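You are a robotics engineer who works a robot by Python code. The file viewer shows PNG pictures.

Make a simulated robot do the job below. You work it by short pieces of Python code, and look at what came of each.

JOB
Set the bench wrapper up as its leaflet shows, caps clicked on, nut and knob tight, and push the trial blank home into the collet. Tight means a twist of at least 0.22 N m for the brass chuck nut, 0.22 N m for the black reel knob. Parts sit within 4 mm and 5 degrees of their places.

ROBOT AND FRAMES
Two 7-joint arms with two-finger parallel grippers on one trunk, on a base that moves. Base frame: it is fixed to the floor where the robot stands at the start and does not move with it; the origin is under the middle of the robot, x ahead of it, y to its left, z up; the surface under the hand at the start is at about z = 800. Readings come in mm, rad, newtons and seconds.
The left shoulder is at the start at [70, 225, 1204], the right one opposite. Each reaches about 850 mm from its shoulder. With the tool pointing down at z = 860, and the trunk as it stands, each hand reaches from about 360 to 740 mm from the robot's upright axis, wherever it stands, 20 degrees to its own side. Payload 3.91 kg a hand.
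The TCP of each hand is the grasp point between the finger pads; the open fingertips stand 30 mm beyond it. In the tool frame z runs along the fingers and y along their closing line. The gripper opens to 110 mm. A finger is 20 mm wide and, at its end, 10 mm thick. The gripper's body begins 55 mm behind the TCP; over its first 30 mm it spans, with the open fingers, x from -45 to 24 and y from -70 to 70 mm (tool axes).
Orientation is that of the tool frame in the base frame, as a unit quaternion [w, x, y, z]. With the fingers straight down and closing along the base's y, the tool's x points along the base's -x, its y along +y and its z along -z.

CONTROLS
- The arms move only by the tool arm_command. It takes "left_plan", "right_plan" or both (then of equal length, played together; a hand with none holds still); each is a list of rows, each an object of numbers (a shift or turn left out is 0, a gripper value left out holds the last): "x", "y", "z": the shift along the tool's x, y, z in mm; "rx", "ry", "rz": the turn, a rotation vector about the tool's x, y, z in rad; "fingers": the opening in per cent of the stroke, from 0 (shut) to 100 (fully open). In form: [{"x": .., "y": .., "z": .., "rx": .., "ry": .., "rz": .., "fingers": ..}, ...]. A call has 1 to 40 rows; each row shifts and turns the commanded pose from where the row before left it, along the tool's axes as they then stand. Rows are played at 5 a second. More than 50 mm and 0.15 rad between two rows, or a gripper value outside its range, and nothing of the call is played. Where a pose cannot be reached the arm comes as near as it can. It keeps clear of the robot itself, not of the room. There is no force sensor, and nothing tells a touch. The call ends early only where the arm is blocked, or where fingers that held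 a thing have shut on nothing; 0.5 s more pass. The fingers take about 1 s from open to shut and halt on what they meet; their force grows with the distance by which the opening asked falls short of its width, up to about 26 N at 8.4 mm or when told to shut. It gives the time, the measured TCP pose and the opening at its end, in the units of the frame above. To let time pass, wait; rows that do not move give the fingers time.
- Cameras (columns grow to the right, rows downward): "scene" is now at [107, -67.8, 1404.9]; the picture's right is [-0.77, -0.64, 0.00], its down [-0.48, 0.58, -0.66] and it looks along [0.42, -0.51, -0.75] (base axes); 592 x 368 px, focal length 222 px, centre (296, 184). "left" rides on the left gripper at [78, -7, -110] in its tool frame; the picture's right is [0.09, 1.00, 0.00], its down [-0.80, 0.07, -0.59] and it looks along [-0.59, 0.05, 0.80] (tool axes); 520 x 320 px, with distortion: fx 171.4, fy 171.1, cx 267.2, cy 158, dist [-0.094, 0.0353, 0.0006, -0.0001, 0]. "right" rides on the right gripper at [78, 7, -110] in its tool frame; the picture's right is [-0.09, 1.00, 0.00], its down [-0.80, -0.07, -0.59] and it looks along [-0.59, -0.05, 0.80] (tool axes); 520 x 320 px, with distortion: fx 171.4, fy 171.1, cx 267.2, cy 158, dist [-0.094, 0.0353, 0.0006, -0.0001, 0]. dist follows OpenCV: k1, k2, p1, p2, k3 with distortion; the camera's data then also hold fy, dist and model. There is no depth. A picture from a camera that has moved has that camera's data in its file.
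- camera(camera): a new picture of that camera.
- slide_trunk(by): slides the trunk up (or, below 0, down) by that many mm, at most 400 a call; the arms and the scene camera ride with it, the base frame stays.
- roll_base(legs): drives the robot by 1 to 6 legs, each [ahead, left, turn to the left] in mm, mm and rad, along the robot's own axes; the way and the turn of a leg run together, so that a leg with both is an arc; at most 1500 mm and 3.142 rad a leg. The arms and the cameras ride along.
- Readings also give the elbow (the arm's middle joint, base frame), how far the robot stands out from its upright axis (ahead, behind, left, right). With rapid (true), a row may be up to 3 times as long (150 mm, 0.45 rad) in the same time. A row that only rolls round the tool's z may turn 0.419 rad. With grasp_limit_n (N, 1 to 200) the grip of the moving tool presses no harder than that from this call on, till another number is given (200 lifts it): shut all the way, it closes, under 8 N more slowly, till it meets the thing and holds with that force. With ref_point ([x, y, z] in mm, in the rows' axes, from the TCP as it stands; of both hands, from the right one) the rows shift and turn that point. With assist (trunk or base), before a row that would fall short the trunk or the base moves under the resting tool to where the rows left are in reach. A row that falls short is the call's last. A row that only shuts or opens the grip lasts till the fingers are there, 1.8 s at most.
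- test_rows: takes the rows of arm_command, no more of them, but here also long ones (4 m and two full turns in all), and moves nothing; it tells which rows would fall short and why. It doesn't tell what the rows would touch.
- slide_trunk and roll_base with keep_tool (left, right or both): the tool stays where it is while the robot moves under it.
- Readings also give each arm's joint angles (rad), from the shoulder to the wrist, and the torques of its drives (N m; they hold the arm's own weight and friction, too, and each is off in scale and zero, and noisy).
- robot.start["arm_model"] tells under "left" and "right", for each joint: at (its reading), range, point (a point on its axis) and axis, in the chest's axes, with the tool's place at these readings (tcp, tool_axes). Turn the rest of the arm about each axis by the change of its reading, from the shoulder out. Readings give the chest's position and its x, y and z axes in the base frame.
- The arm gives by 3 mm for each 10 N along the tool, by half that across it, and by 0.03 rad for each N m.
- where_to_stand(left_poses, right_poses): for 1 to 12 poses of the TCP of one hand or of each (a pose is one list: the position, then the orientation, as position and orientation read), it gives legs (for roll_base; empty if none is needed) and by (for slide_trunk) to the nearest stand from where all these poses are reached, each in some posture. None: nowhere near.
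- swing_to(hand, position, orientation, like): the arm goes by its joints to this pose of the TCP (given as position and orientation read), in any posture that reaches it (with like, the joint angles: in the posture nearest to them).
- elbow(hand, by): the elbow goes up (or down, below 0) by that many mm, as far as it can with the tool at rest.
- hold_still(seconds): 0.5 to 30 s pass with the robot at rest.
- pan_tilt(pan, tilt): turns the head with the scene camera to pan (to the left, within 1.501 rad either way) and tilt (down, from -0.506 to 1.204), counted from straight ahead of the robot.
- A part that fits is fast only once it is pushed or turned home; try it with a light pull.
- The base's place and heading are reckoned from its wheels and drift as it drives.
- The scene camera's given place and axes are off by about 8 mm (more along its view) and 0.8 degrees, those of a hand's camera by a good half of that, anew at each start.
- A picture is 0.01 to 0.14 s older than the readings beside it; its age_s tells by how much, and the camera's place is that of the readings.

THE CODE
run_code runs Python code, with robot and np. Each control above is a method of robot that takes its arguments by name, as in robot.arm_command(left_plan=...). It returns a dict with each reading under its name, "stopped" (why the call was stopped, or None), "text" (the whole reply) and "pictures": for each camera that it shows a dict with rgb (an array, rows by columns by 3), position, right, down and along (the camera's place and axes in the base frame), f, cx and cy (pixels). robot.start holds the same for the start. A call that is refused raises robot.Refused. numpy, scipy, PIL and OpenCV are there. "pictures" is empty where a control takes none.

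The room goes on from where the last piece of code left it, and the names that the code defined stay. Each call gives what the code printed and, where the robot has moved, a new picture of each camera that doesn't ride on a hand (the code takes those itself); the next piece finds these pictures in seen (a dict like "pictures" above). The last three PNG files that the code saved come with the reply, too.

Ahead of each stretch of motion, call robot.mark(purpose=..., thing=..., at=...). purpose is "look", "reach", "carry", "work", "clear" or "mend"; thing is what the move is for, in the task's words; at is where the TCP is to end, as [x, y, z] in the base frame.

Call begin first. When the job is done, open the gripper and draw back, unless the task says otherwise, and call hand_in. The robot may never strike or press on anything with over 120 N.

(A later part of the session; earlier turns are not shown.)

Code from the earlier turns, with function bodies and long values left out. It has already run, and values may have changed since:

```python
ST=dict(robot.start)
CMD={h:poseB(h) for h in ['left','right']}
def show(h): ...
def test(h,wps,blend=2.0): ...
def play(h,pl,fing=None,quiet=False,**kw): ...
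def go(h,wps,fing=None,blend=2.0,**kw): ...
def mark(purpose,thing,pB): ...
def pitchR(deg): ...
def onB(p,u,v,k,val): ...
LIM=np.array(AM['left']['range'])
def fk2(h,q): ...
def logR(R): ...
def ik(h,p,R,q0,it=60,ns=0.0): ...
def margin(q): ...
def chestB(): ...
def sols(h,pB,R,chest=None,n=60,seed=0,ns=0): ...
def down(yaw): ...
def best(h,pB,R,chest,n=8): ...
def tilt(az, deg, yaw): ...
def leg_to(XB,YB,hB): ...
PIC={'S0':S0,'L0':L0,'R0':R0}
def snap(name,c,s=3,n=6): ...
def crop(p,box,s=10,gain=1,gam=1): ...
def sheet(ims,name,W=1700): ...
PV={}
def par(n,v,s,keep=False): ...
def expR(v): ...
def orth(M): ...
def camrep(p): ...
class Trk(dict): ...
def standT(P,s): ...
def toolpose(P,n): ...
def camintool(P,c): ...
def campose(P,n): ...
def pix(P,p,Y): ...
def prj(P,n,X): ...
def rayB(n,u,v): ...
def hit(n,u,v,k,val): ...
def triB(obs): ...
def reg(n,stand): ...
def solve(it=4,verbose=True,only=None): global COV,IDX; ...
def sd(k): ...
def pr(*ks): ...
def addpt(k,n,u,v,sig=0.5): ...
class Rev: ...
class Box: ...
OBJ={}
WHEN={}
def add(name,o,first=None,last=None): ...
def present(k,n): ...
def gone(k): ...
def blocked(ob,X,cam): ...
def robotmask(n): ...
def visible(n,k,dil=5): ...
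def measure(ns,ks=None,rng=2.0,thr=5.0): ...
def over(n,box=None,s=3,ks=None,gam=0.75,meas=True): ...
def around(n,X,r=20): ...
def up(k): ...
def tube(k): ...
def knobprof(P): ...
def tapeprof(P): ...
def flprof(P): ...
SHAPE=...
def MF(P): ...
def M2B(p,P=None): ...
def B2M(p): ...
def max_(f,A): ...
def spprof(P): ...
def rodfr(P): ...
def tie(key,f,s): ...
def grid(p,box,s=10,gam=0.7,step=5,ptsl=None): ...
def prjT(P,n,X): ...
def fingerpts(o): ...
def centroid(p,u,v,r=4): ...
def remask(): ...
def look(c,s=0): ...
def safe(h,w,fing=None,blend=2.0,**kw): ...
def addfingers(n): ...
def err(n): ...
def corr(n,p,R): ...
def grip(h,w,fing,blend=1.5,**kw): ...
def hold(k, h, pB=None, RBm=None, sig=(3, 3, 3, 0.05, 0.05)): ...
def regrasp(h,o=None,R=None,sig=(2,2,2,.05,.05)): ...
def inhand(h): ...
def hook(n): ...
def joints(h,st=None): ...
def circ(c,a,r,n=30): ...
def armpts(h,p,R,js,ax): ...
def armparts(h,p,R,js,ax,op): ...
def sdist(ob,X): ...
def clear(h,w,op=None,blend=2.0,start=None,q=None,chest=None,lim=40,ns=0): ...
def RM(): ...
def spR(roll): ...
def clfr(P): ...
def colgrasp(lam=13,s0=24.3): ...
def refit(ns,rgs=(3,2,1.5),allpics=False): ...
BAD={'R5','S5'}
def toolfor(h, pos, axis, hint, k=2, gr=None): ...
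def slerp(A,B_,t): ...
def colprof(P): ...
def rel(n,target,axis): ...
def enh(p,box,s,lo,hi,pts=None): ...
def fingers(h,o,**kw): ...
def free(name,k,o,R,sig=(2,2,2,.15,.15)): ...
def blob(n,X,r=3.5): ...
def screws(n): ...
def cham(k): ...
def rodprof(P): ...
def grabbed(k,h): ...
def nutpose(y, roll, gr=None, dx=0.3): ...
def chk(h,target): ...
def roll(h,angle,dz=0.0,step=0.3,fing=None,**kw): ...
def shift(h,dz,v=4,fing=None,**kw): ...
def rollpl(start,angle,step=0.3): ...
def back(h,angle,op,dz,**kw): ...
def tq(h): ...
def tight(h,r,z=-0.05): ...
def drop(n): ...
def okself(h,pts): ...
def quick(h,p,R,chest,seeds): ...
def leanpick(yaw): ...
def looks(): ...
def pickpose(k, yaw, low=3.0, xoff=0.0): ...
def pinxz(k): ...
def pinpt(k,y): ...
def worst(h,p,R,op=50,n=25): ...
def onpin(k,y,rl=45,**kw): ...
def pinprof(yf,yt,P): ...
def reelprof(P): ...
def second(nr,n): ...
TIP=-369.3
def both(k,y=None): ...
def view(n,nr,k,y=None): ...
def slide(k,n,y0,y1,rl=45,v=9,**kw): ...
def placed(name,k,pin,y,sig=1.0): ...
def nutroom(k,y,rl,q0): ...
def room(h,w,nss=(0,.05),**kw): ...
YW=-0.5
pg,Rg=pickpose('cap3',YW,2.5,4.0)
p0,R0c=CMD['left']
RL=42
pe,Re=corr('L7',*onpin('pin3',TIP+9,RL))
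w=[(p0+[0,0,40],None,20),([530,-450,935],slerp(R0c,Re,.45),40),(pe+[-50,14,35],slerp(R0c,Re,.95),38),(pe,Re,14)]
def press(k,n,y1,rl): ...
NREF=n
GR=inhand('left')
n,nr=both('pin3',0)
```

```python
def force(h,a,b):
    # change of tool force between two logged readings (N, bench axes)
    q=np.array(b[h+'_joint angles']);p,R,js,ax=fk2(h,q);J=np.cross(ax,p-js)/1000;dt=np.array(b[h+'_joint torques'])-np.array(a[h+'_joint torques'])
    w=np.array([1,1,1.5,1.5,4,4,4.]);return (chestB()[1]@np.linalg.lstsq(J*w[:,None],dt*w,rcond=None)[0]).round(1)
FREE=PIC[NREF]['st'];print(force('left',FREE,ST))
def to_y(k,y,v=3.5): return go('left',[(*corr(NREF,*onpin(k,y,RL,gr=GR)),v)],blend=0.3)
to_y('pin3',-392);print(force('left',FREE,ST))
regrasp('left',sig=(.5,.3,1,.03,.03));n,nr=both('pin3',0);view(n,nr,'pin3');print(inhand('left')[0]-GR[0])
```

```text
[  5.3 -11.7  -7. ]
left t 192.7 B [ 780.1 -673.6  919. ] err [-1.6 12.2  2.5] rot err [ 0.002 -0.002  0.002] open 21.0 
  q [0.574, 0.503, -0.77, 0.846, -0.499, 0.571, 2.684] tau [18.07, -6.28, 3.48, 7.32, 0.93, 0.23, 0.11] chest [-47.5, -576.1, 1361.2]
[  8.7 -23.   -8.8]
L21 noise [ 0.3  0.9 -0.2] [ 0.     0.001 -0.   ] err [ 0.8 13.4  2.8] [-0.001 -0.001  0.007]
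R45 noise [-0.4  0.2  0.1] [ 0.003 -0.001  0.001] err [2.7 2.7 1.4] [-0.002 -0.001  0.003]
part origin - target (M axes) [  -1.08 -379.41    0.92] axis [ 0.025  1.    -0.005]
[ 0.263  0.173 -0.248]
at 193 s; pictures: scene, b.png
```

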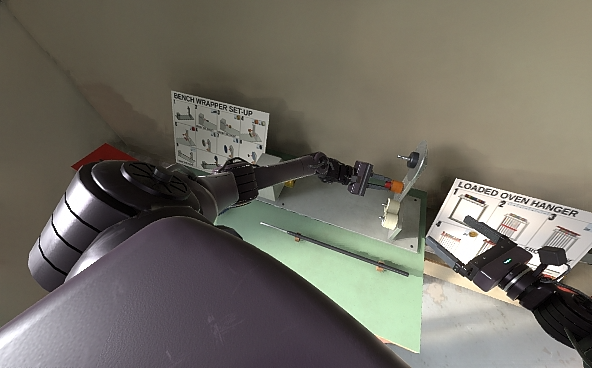

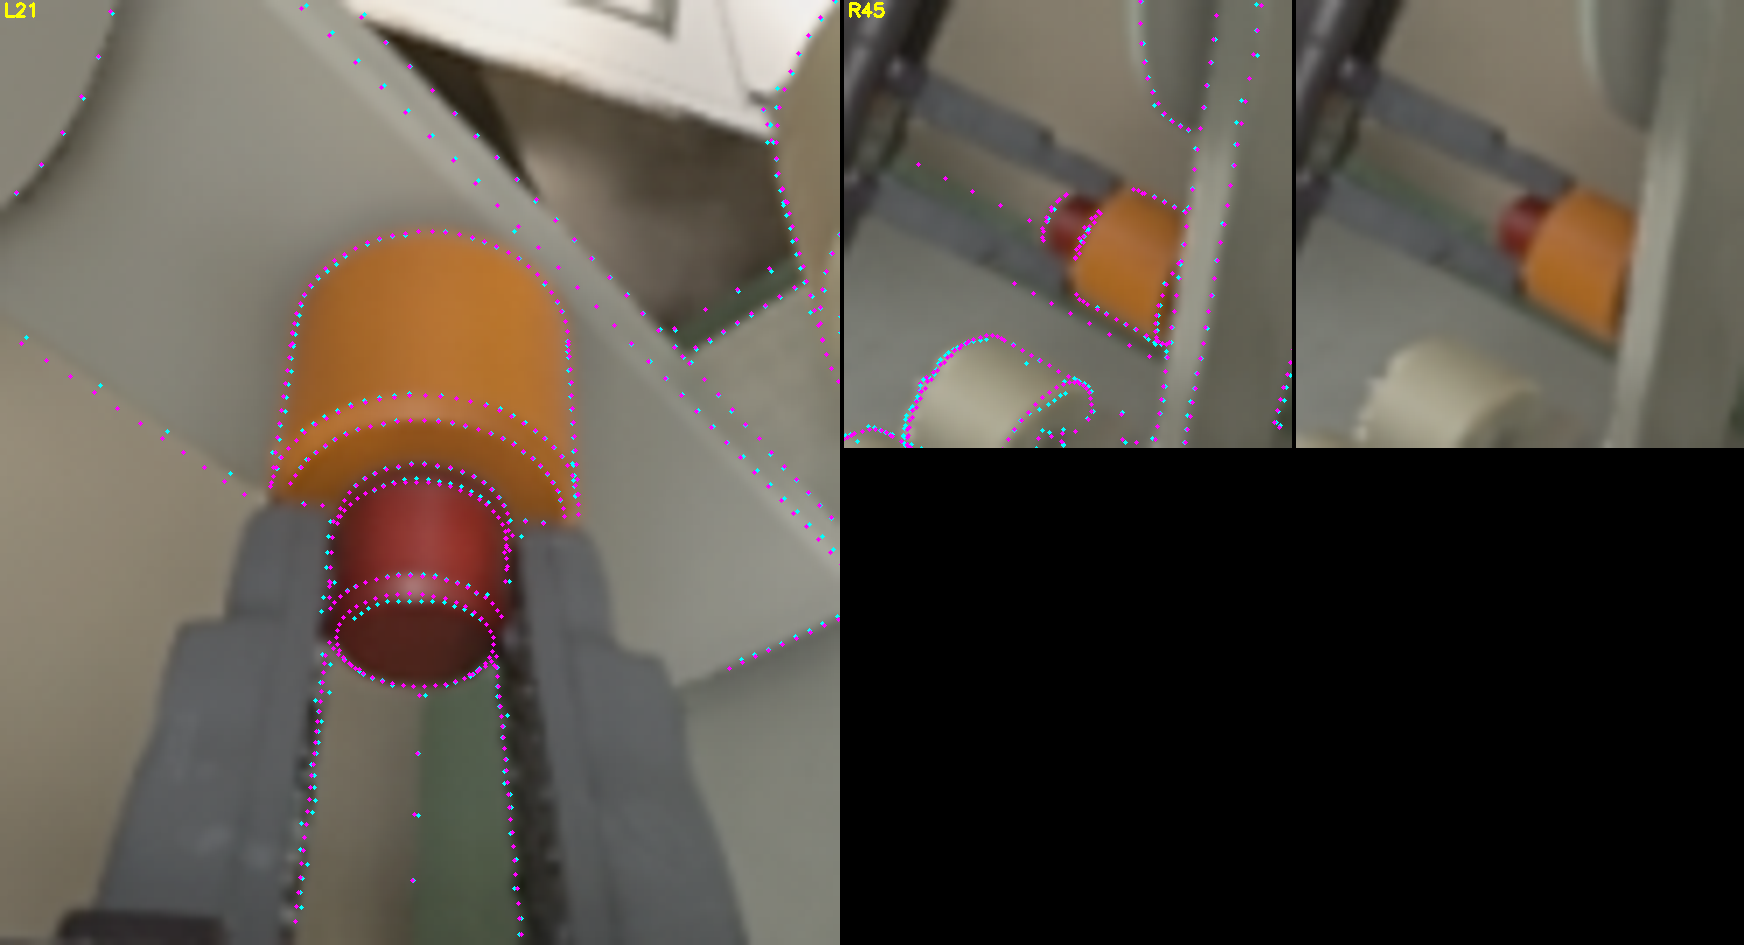

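```python
P0=dict(ST)
mark('work','red cap on the post pin (light pull to check the click)',corr(NREF,*onpin('pin3',-376.5,RL,gr=GR))[0])
to_y('pin3',-376.5,v=5)
n,nr=both('pin3',0)
try: print(force('left',FREE,ST))
except Exception as e: print(e)
view(n,nr,'pin3',-375)
print(inhand('left')[0].round(2),GR[0].round(2))
```

```text
left t 193.7 B [ 780.3 -673.5  919. ] err [-1.5 -3.2  2.5] rot err [-0.    -0.002 -0.003] open 21.0 
  q [0.565, 0.515, -0.759, 0.859, -0.506, 0.576, 2.683] tau [15.4, 5.45, 5.25, 3.09, 1.02, 0.36, 0.12] chest [-47.7, -580.8, 1361.5]
L22 noise [-0.3  0.4  0.1] [ 0.     0.002 -0.   ] err [ 0.9 -2.2  2.8] [-0.002  0.     0.003]
R46 noise [-0.1 -0.4 -0.8] [-0.001 -0.     0.   ] err [ 2.5 -1.6  0.6] [ 0.001 -0.     0.   ]
part origin - target (M axes) [  -0.99 -379.55    0.75] axis [ 0.033  0.999 -0.003]
[ 2.8 -0.8 -2.5]
[ 5.21 -0.03 30.84] [ 5.   -0.25 30.98]
at 194 s; pictures: scene, b.png
```

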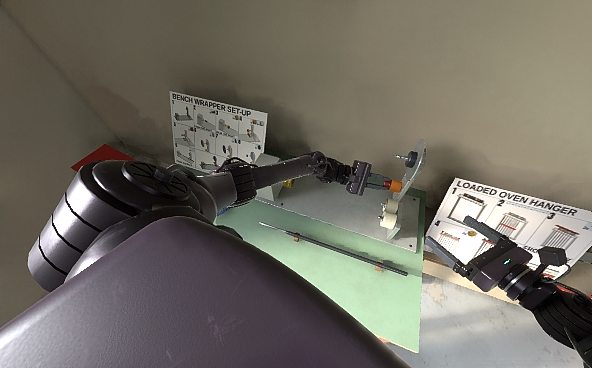

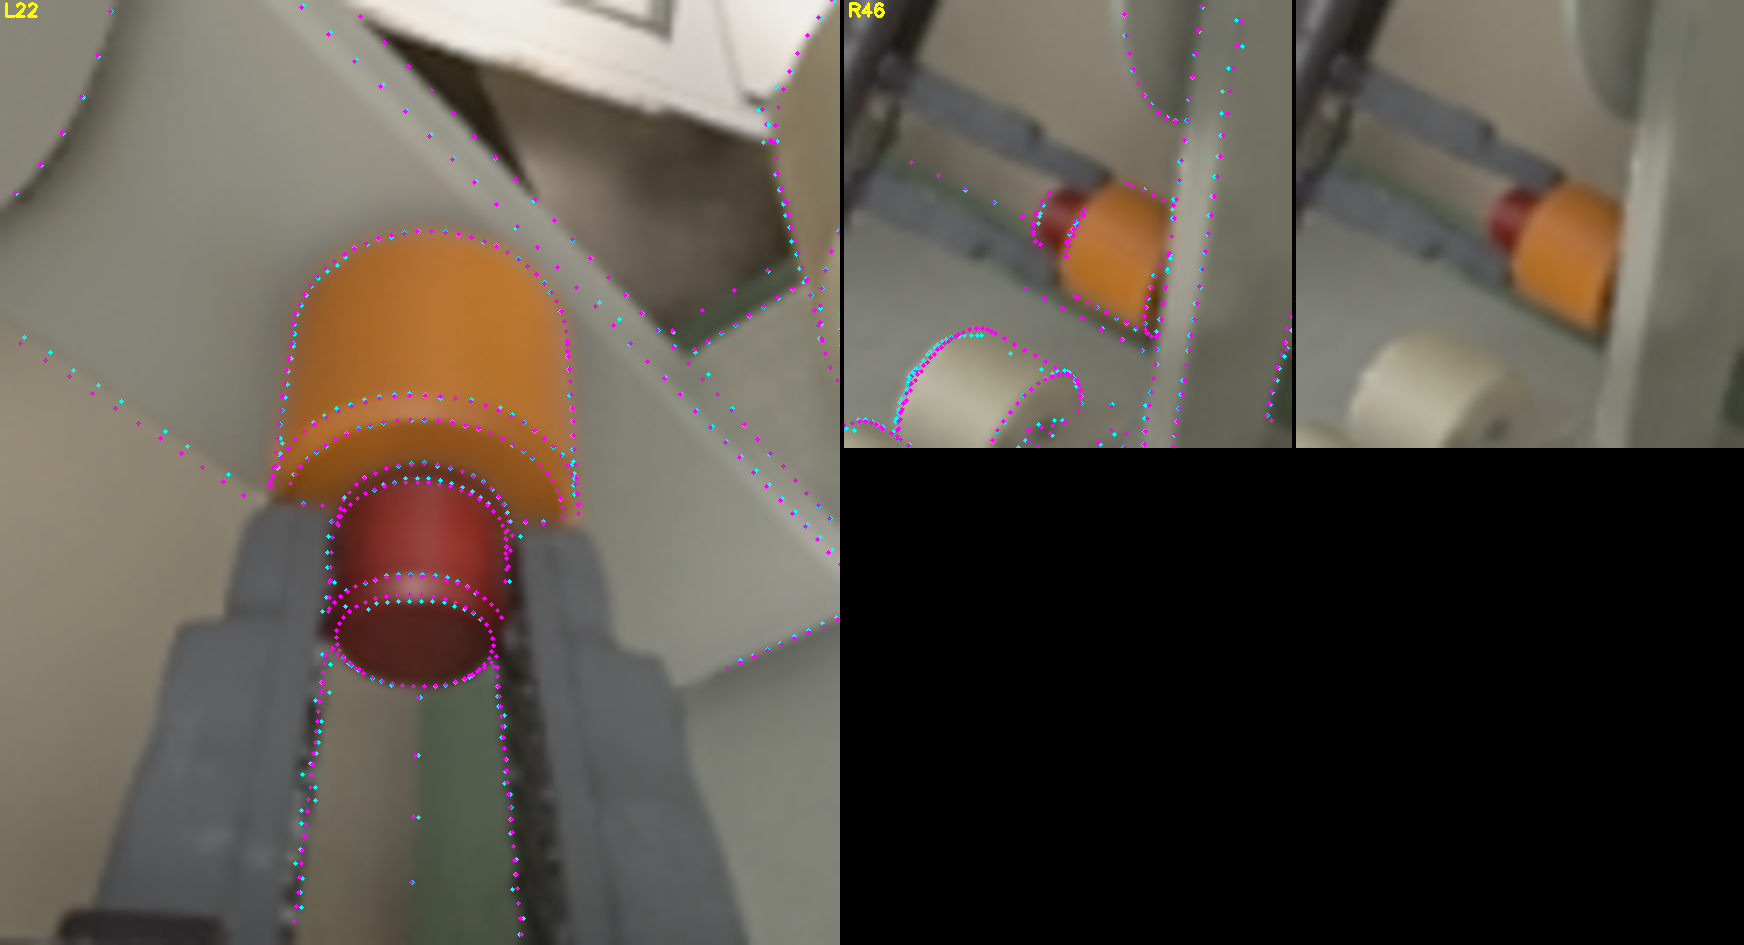

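```python
for k in ['L19','L20','L21','L22']:
    print(k,err(k)[0].round(2),PIC[k]['cmd']['left'][0].round(1))
print(np.round(FREE['left_joint torques'],2),np.round(P0['left_joint torques'],2),np.round(ST['left_joint torques'],2),sep='\n')
print(force('left',FREE,P0),force('left',FREE,ST))
T=[]
for i in range(8):
    r=robot.camera(camera='left');T.append([v for k,v in r.items() if k=='left_joint torques'])
print(np.array(T).round(2))
```

```text
L19 [1.53 0.84 1.95] [ 781.9 -653.   916. ]
L20 [0.8  6.9  2.68] [ 781.9 -679.4  916.4]
L21 [ 0.88 13.34  2.82] [ 781.7 -685.8  916.5]
L22 [ 0.93 -2.2   2.76] [ 781.8 -670.3  916.5]
[14.9   4.81  5.54  4.19  0.69  0.89  0.19]
[18.07 -6.28  3.48  7.32  0.93  0.23  0.11]
[15.4   5.45  5.25  3.09  1.02  0.36  0.12]
[  8.7 -23.   -8.8] [ 2.8 -0.8 -2.5]
[]
at 194 s; pictures: none, as the robot has not moved
```

```python
to_y('pin3',-374.5,v=5)
n,nr=both('pin3',0)
print(force('left',FREE,ST),inhand('left')[0].round(2))
```

```text
left t 194.2 B [ 780.2 -673.5  918.9] err [-1.6 -5.3  2.4] rot err [-0.003 -0.003 -0.002] open 21.0 
  q [0.56, 0.517, -0.756, 0.864, -0.504, 0.578, 2.681] tau [12.24, 7.0, 5.46, 1.71, 0.64, 0.25, 0.09] chest [-47.0, -582.7, 1360.6]
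L23 noise [-0.3  0.4  0.3] [ 0.001  0.002 -0.001] err [ 0.9 -4.3  2.7] [-0.003 -0.001  0.003]
R47 noise [-0.  -0.5 -0.7] [-0.001  0.     0.   ] err [ 2.8 -2.1  0.4] [0.002 0.    0.001]
part origin - target (M axes) [  -0.99 -379.66    0.67] axis [ 0.036  0.999 -0.003]
[ 0.2  4.  -2.7] [ 5.18 -0.01 30.91]
at 194 s; pictures: scene
```

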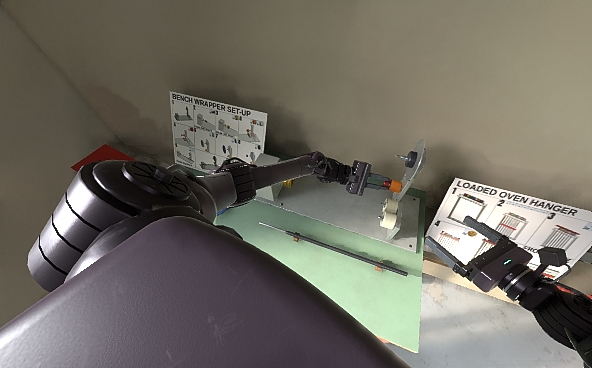

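```python
import linecache
ks=[k for k in linecache.cache if k.startswith('<')]
print(len(ks),ks[-5:])
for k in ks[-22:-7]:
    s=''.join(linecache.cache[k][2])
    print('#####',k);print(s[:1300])
```

```text
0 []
at 194 s; pictures: none, as the robot has not moved
```

```python
for k in ['L3','L4','L5','L6','L7','L9','L10','L11','L13','L14','L15','L16','L17','L18','L19']:
    p,R=PIC[k]['cmd']['left'];print(k,p.round(1),'z',R[:,2].round(2),'x',R[:,0].round(2),'yaw',round(np.arctan2(R[1,2],R[0,2]),2),np.round(PIC[k]['st']['left_joint angles'],2),round(PIC[k]['st']['left_opening']),err(k)[0].round(1))
print(LIM.round(2));print(chestB())
print([k for k in OBJ if WHEN[k][1]>1e8])
```

```text
L3 [ 772.9 -609.4 1120.3] z [ 0.9  -0.39 -0.2 ] x [ 0.19 -0.08  0.98] yaw -0.41 [ 1.45  0.99 -2.16  1.94  0.68 -0.89 -1.79] 110 [2.5 0.5 1.7]
L4 [ 452.1 -732.5  890.6] z [ 0.24 -0.25 -0.94] x [-0.65  0.67 -0.34] yaw -0.8 [ 0.16  0.33 -0.94  1.83 -0.53 -1.32  1.14] 58 [ 2.2 -1.6  2.5]
L5 [ 456.1 -737.2  832.9] z [ 0.24 -0.25 -0.94] x [-0.65  0.68 -0.34] yaw -0.8 [ 0.26  0.35 -1.12  1.65 -0.37 -1.16  1.12] 39 [ 1.1 -1.6  3.2]
L6 [ 773.4 -643.3  966.3] z [ 0.23 -0.94 -0.24] x [-0.67 -0.33  0.67] yaw -1.33 [ 0.4   0.25  0.2   0.94 -1.2  -0.03  2.2 ] 39 [1.7 1.3 1.2]
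L7 [ 781.1 -649.8  919.1] z [ 0.23 -0.94 -0.24] x [-0.67 -0.33  0.66] yaw -1.33 [ 0.54  0.27  0.1   0.59 -1.16  0.09  2.02] 39 [ 1.2 -0.2  2.3]
L9 [ 449.8 -644.1  888.2] z [ 0.28 -0.19 -0.94] x [-0.78  0.53 -0.34] yaw -0.6 [ 0.12  0.61 -0.99  2.03 -0.59 -1.29  1.49] 66 [ 1.5 -1.9  2.6]
L10 [ 453.3 -646.2  833.2] z [ 0.28 -0.2  -0.94] x [-0.77  0.53 -0.35] yaw -0.6 [ 0.27  0.63 -1.25  1.86 -0.32 -1.15  1.44] 49 [-0.3 -1.6  2.5]
L11 [ 705.3 -648.7  900.3] z [ 0.24 -0.94 -0.23] x [-0.7  -0.34  0.63] yaw -1.32 [ 0.29  0.65 -0.74  1.21 -0.34  0.51  2.74] 49 [1.9 0.9 0.9]
L13 [ 431.2 -285.7  886.2] z [ 0.28 -0.19 -0.94] x [-0.78  0.53 -0.34] yaw -0.6 [-0.35  1.77 -1.25  2.2   0.4  -0.36  1.28] 66 [-1.2 -0.9  2.1]
L14 [ 437.5 -284.8  834. ] z [ 0.29 -0.19 -0.94] x [-0.77  0.53 -0.35] yaw -0.6 [-0.33  1.58 -1.21  2.02  0.34 -0.35  1.25] 50 [-0.5 -1.2  2.4]
L15 [ 651.8 -649.1  898.4] z [ 0.31 -0.94 -0.12] x [-0.87 -0.33  0.35] yaw -1.25 [ 0.16  0.71 -0.86  1.36  0.01  0.52  2.52] 50 [-0.  -0.4  2.2]
L16 [ 653.1 -707.4  897.2] z [ 0.31 -0.94 -0.12] x [-0.88 -0.33  0.35] yaw -1.25 [ 0.25  0.58 -0.91  1.28  0.01  0.47  2.48] 50 [0.  1.9 2.1]
L17 [ 446.5 -211.9  866.7] z [ 0.3  -0.16 -0.94] x [-0.82  0.45 -0.34] yaw -0.5 [-0.33  1.77 -1.33  2.01  0.45 -0.21  1.42] 36 [-1.6 -3.1  3.7]
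L18 [ 451.8 -208.3  831.8] z [ 0.3  -0.16 -0.94] x [-0.82  0.46 -0.35] yaw -0.49 [-0.32  1.64 -1.3   1.88  0.41 -0.19  1.4 ] 21 [-1.3 -2.7  0.4]
L19 [ 781.9 -653.   916. ] z [ 0.24 -0.94 -0.23] x [-0.71 -0.33  0.63] yaw -1.32 [ 0.55  0.55 -0.76  0.88 -0.5   0.61  2.69] 21 [1.6 0.8 1.9]
[[-1.15  2.97]
 [-0.4   2.57]
 [-2.57  2.57]
 [ 0.03  2.51]
 [-1.47  1.47]
 [-2.01  2.01]
 [-3.    3.  ]]
(array([ 132.429, -569.395, 1360.6  ]), array([[ 0.918,  0.396,  0.004],
       [-0.396,  0.918, -0.003],
       [-0.004,  0.001,  1.   ]]))
['table', 'cap1', 'cap2', 'knob', 'tape', 'flange', 'plate', 'hs', 'steady', 'post', 'spindle', 'pin1', 'pin2', 'pin3', 'reel', 'rod', 'leaflet', 'nut2', 'orangeP', 'white2P', 'white1P']
at 194 s; pictures: none, as the robot has not moved
```

```python
placed('cap3P','cap3','pin3',-379.5,0.4)
p0,R0=CMD['left']
for yaw in(-.5,-.3):
    p,R=pickpose('cap2',yaw,3,4);pre=corr('L17',p-R[:,2]*32,R)
    w=[(p0+[0,0,0],R0),(p0+[0,22,2],R0,12),(p0+[-30,32,60],R0,30),([600,-500,1010],slerp(R0,R,.45)),([450,-240,960],R),(pre[0]-R[:,2]*30,R),(*pre,25)]
    print(room('left',w,op=36));test('left',w)
```

```text
25 rows; end q [-0.34  1.71 -1.56  1.8   0.69 -0.04  1.42] least margin (np.float64(0.18), 17, 4) 
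   {'fing-cap3P': (7.7, 0), 'fing-orangeP': (10.8, 0), 'fing-pin3': (14.2, 0), 'fing-cap2': (17.9, 24), 'fing-table': (29.2, 24)}
25 rows; end q [-0.91  0.11  1.09  1.72 -1.2  -0.36  0.17] least margin (np.float64(0.07), 18, 1) 
   {'fing-cap3P': (7.7, 0), 'fing-orangeP': (10.8, 0), 'fing-pin3': (14.2, 0), 'fing-cap2': (17.9, 24), 'fing-table': (29.2, 24)}
99
25 every row is in reach
24 rows; end q [-0.38  1.7  -1.53  1.84  0.71 -0.15  1.58] least margin (np.float64(0.15), 16, 4) 
   {'fing-cap3P': (7.7, 0), 'fing-orangeP': (10.9, 0), 'fing-pin3': (14.2, 0), 'fing-cap2': (17.8, 23), 'fing-table': (29.2, 23)}
24 rows; end q [-0.89  0.02  1.11  1.78 -1.15 -0.42  0.3 ] least margin (np.float64(0.08), 17, 1) 
   {'fing-cap3P': (7.7, 0), 'fing-orangeP': (10.9, 0), 'fing-pin3': (14.2, 0), 'fing-cap2': (17.8, 23), 'fing-table': (29.2, 23)}
99
24 every row is in reach
at 194 s; pictures: scene
```

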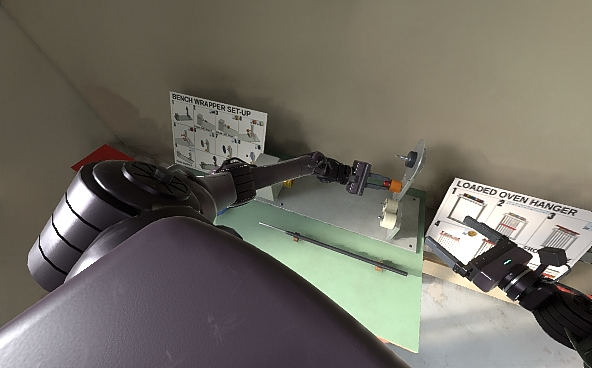

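```python
yaw=-.5
p,R=pickpose('cap2',yaw,3,4);pre=corr('L17',p-R[:,2]*32,R)
w=[(p0+[0,22,2],R0,12),(p0+[-30,32,55],R0,30),([620,-530,985],slerp(R0,R,.45)),([500,-300,935],R),(pre[0]-R[:,2]*30,R),(*pre,25)]
m=room('left',w,nss=(0,.02,.05),op=36);print(m)
```

```text
27 rows; end q [-0.35  1.71 -1.56  1.8   0.69 -0.04  1.42] least margin (np.float64(0.24), 4, 7) 
   {'fing-cap3P': (7.7, 0), 'fing-orangeP': (10.7, 0), 'fing-pin3': (14.2, 0), 'fing-cap2': (17.9, 26), 'fing-table': (29.2, 26)}
27 rows; end q [-0.5   1.71 -1.42  1.79  0.71 -0.05  1.43] least margin (np.float64(0.24), 18, 4) 
   {'fing-cap3P': (7.7, 0), 'fing-orangeP': (10.7, 0), 'fing-pin3': (14.2, 0), 'fing-cap2': (17.9, 26), 'fing-table': (29.2, 26)}
27 rows; end q [-0.92  0.11  1.08  1.72 -1.19 -0.35  0.17] least margin (np.float64(0.09), 19, 1) 
   {'fing-cap3P': (7.7, 0), 'fing-orangeP': (10.7, 0), 'fing-pin3': (14.2, 0), 'fing-cap2': (17.9, 26), 'fing-table': (29.2, 26)}
99
at 194 s; pictures: none, as the robot has not moved
```

```python
mark('clear','red cap on the post pin',p0+[0,22,2])
fingers('left',36,quiet=True)
mark('reach','second red cap',p)
r=safe('left',w)
n=look('left');nr=look('right');screws(nr);refit([n,nr]);pr('cap2_xy','y_cap3P','y_orangeP')
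sheet([over(n,None,3),over(nr,around(nr,pinpt('pin3',-375),32),7)],'a.png',2100)
```

```text
left t 201.6 B [ 401.6 -125.8  865.2] err [1.3 2.1 2.7] rot err [ 0.004  0.003 -0.002] open 36.0 
  q [-0.374, 1.719, -1.539, 1.803, 0.693, -0.042, 1.419] tau [-1.02, 13.86, -2.02, -0.46, 0.67, -0.07, 0.1] chest [-47.6, -578.1, 1361.1]
L24 noise [-0.9 -1.2 -0.3] [ 0.001  0.002 -0.   ] err [-0.7 -0.7  2.4] [0.002 0.006 0.001]
R48 noise [0.1 0.1 0.4] [0.002 0.    0.002] err [3.4 0.5 0.7] [-0.     0.001  0.002]
cap2_xy [ 413.73 -139.12] +- [0.22 0.24]
y_cap3P [   0.17 -379.53   -0.07] +- [0.35 0.33 0.39]
y_orangeP [  -0.36 -417.63   -0.21] +- [0.13 0.24 0.14]
at 202 s; pictures: scene
```

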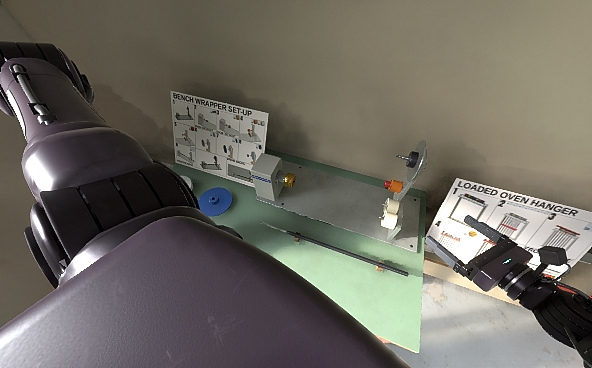

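View /workdir/runs/start0/a.png

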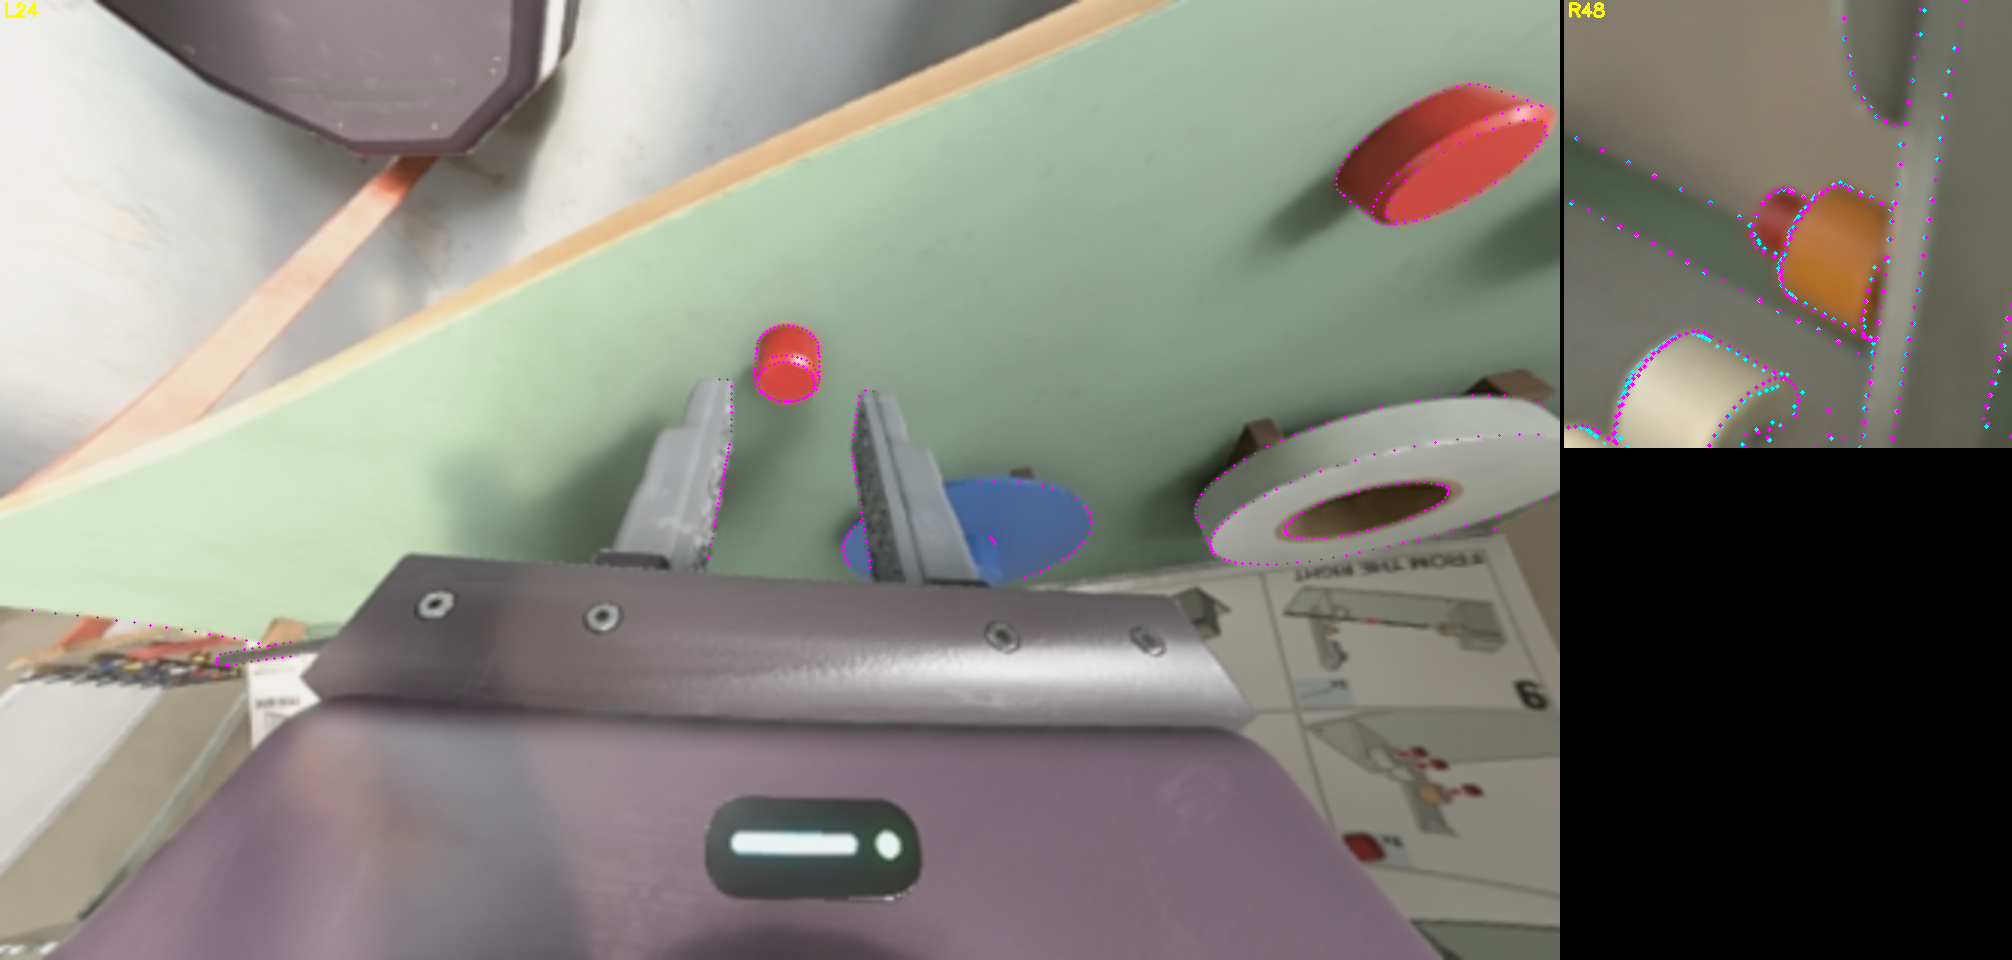

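```python
p,R=pickpose('cap2',yaw,3.2,4);pc=corr('L24',p,R)
mark('reach','second red cap',pc[0])
grip('left',[(*pc,14)],0)
n=grabbed('cap2','left')
sheet([over(n,(205,75,325,195),7)],'a.png',1900)
RL=42
pe,Re=corr('L11',*onpin('pin2',TIP+9,RL));p0,R0=CMD['left']
w=[(p0+[0,0,45],R0,25),([490,-290,935],R0),([620,-540,975],slerp(R0,Re,.55)),(pe+[-18,8,50],Re),(pe,Re,18)]
print(pe);m=room('left',w,nss=(0,.02,.05));print(m)
```

```text
left t 203.4 B [ 406.8 -136.   835.2] err [-2.2 -0.6  1.3] rot err [-0.002  0.002  0.002] open 21.1 
  q [-0.346, 1.634, -1.501, 1.731, 0.632, -0.051, 1.428] tau [-1.51, 13.82, -1.49, -0.63, 0.74, 0.02, 0.16] chest [-47.5, -578.1, 1361.1]
L25 noise [0.6 0.1 0.4] [ 0.001  0.002 -0.001] err [-1.5 -1.3  2. ] [-0.001  0.005  0.004]
in hand [ 5.92 -0.08 34.58] [-0.343 -0.001 -0.939]
[ 705.966 -649.719  900.717]
26 rows; end q [ 0.29  0.6  -0.66  1.17 -0.43  0.49  2.67] least margin (np.float64(0.23), 7, 4) 
   {'part-table': (4.1, 0), 'fing-table': (7.0, 0), 'part-pin2': (8.7, 25), 'fing-pin2': (14.0, 25), 'body-plate': (22.1, 25), 'part-white2P': (22.2, 25), 'fing-white2P': (25.1, 25), 'fing-white1P': (27.3, 24), 'part-white1P': (28.0, 24), 'wrist-nut2': (28.0, 25), 'fing-pin1': (29.2, 23)}
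26 rows; end q [ 0.25  0.53 -0.49  1.14 -0.6   0.44  2.53] least margin (np.float64(0.23), 7, 4) 
   {'part-table': (4.1, 0), 'fing-table': (7.0, 0), 'part-pin2': (8.7, 25), 'fing-pin2': (14.0, 25), 'body-plate': (22.1, 25), 'part-white2P': (22.2, 25), 'wrist-nut2': (22.7, 25), 'fing-white2P': (25.1, 25), 'fing-white1P': (27.3, 24), 'part-white1P': (28.0, 24), 'fing-pin1': (29.2, 23)}
26 rows; end q [ 0.22  0.43 -0.3   1.09 -0.77  0.36  2.37] least margin (np.float64(0.23), 7, 4) 
   {'part-table': (4.1, 0), 'fing-table': (7.0, 0), 'part-pin2': (8.7, 25), 'wrist-nut2': (12.7, 25), 'fing-pin2': (14.0, 25), 'body-plate': (22.1, 25), 'part-white2P': (22.2, 25), 'fing-white2P': (25.1, 25), 'fing-white1P': (27.3, 24), 'part-white1P': (28.0, 24), 'fing-pin1': (29.2, 23), 'wrist-spindle': (29.9, 25)}
12.7
at 203 s; pictures: scene, a.png
```

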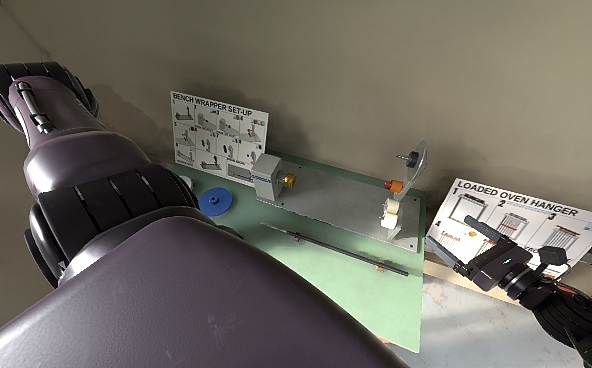

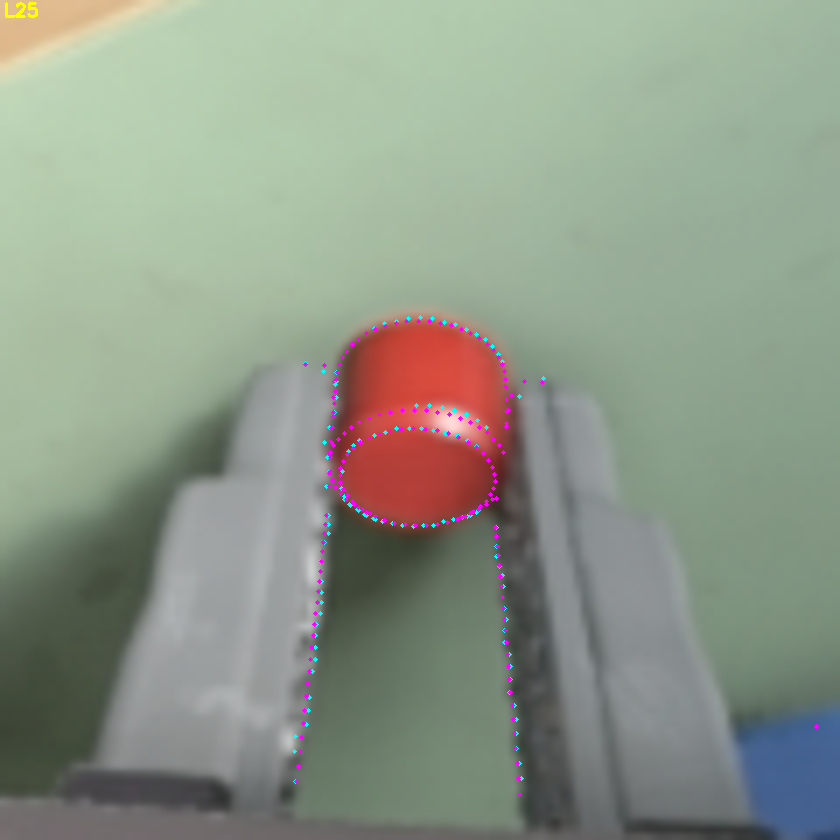

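```python
mark('carry','second red cap to the rear steady pin',pe)
r=safe('left',w)
n,nr=both('pin2');view(n,nr,'pin2');print(inhand('left')[0].round(2),inhand('left')[1][:,2].round(3))
```

```text
left t 209.6 B [ 706.1 -649.7  901.3] err [ 0.2 -0.   0.6] rot err [ 0.     0.002 -0.001] open 21.1 
  q [0.272, 0.614, -0.641, 1.189, -0.438, 0.485, 2.67] tau [11.39, 5.09, 5.84, 4.89, 0.68, 0.97, 0.14] chest [-46.9, -581.6, 1360.6]
L26 noise [0.2 0.  0.5] [0.002 0.003 0.001] err [ 1.6 -0.   1.5] [0.002 0.004 0.004]
R49 noise [-0.6 -0.3 -0.3] [0.    0.    0.002] err [ 2.8 -0.4  0.8] [0.001 0.001 0.001]
part origin - target (M axes) [-0.33  8.21  0.73] axis [0.001 1.    0.004]
[ 6.05 -0.17 34.6 ] [-0.341 -0.002 -0.94 ]
at 210 s; pictures: scene, b.png
```

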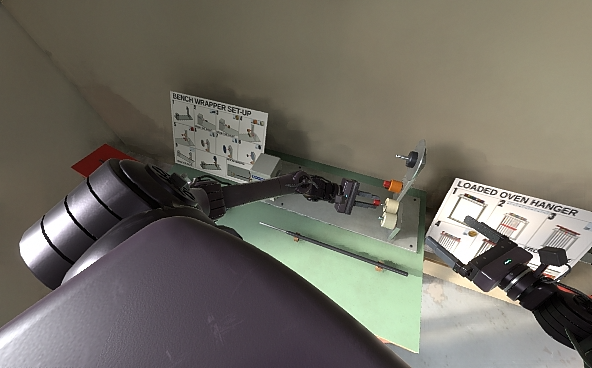

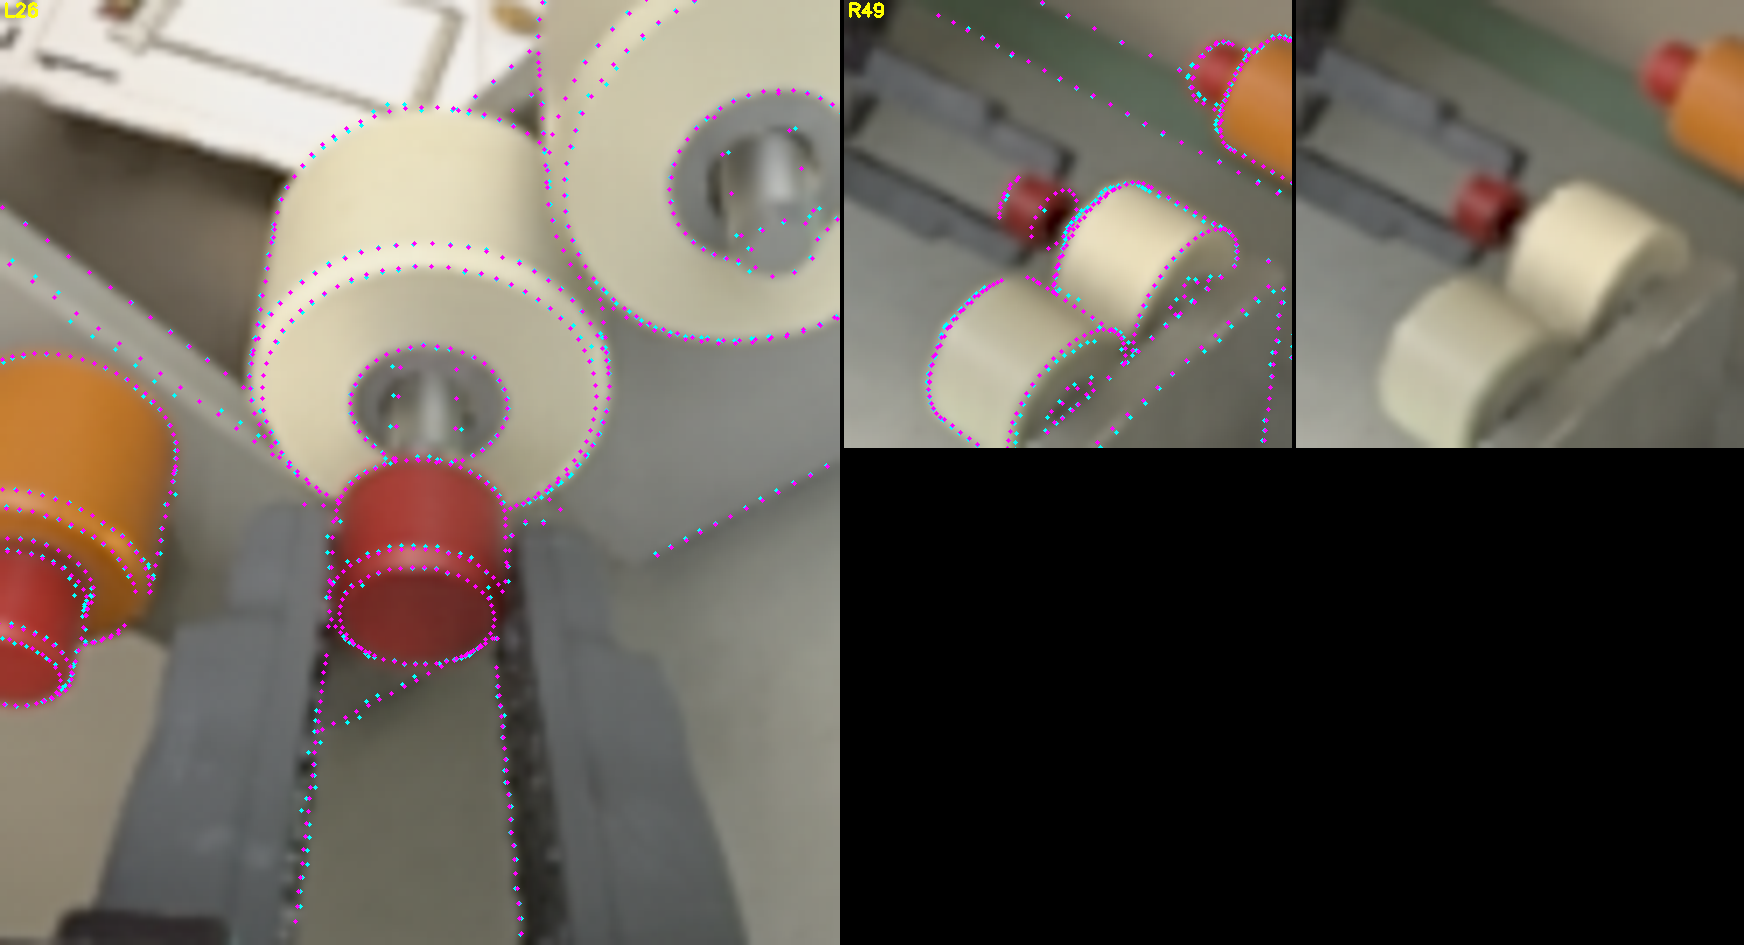

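```python
FREE=dict(ST);NREF=n;GR=inhand('left')
mark('work','press the second red cap home on the rear steady pin',corr(NREF,*onpin('pin2',-379.5,RL,gr=GR))[0])
press('pin2',NREF,-386.5,RL)
regrasp('left',sig=(1,.3,1,.03,.03))
n,nr=both('pin2',0);print(force('left',FREE,ST),inhand('left')[0].round(2));view(n,nr,'pin2',-375)
```

```text
left t 211.7 B [ 705.2 -667.3  901.2] err [-0.8  7.8  1.4] rot err [-0.005  0.002 -0.   ] open 21.1 
  q [0.3, 0.567, -0.654, 1.155, -0.435, 0.469, 2.655] tau [13.61, -0.89, 4.2, 6.15, 0.69, 0.51, 0.12] chest [-47.4, -578.1, 1361.7]
L27 noise [-0.2  0.5 -0.1] [ 0.003  0.001 -0.   ] err [1.5 8.1 1.9] [-0.002  0.004  0.004]
R50 noise [ 0.3 -0.1  0.4] [0.001 0.    0.   ] err [2.6 1.6 1.1] [-0.001 -0.     0.002]
part origin - target (M axes) [  -1.   -377.49    1.45] axis [-0.001  1.    -0.007]
[  5.  -14.5  -5.8] [ 6.94 -0.32 33.29]
at 212 s; pictures: scene, b.png
```

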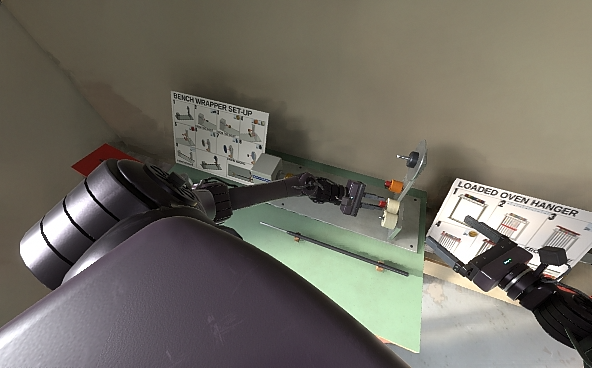

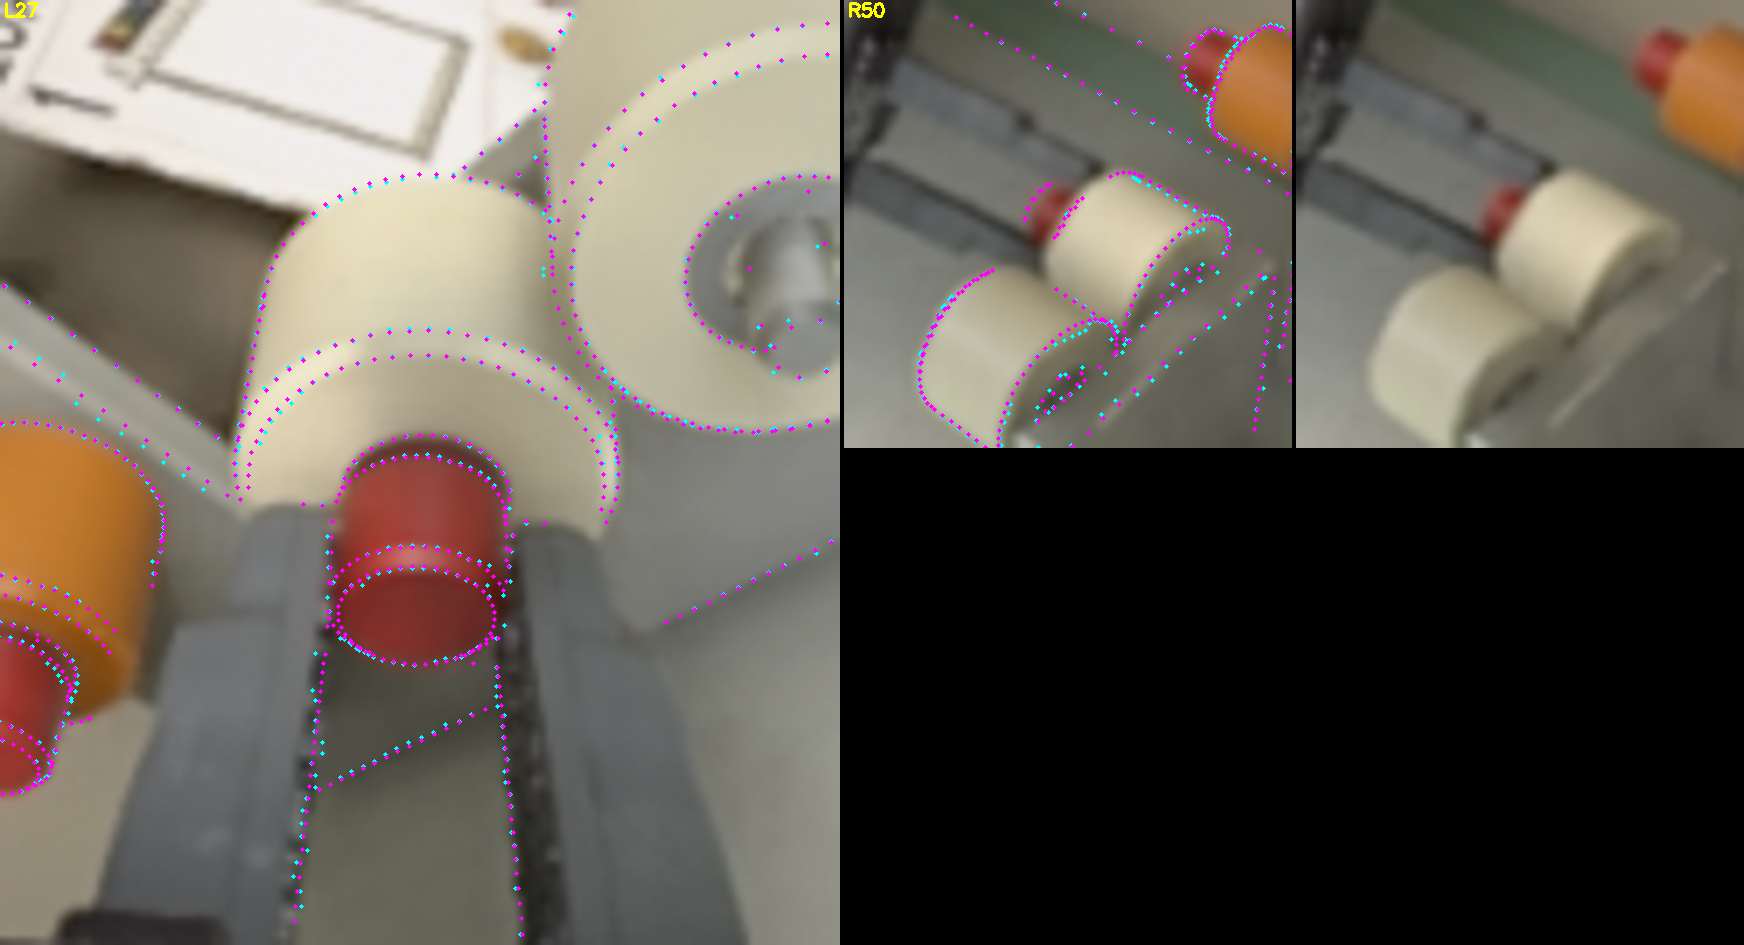

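```python
def deep(n):
    t,R=toolpose(PV,n);return B2M(t+R@GR[0]).round(2)
print(deep('L27'))
to_y('pin2',-391)
regrasp('left',*GR,sig=(.3,.3,.3,.02,.02))
n,nr=both('pin2',0);print(force('left',FREE,ST),inhand('left')[0].round(2),deep(n))
sheet([crop(PIC[k],(205,55,325,190),5,1,.75) for k in('L27',n,'L21')],'a.png',1900)
```

```text
[  26.52 -378.42  897.96]
left t 212.4 B [ 705.9 -668.   901.1] err [-0.1 11.7  1.3] rot err [-0.002  0.003  0.001] open 21.1 
  q [0.302, 0.564, -0.654, 1.154, -0.436, 0.464, 2.655] tau [14.32, -3.12, 3.44, 7.24, 0.7, 0.34, 0.12] chest [-47.2, -576.4, 1360.0]
L28 noise [-0.3 -0.4  0.7] [ 0.001  0.001 -0.001] err [ 1.3 11.6  2.1] [-0.002  0.005  0.004]
R51 noise [-0.7 -0.8  0.4] [0.001 0.001 0.002] err [2.8 2.5 1.2] [-0.002 -0.001  0.002]
part origin - target (M axes) [  -0.27 -379.38    0.81] axis [-0.006  1.    -0.002]
[  6.8 -20.4  -7.8] [ 6.03 -0.38 34.52] [  26.26 -379.47  898.12]
at 212 s; pictures: scene, a.png
```

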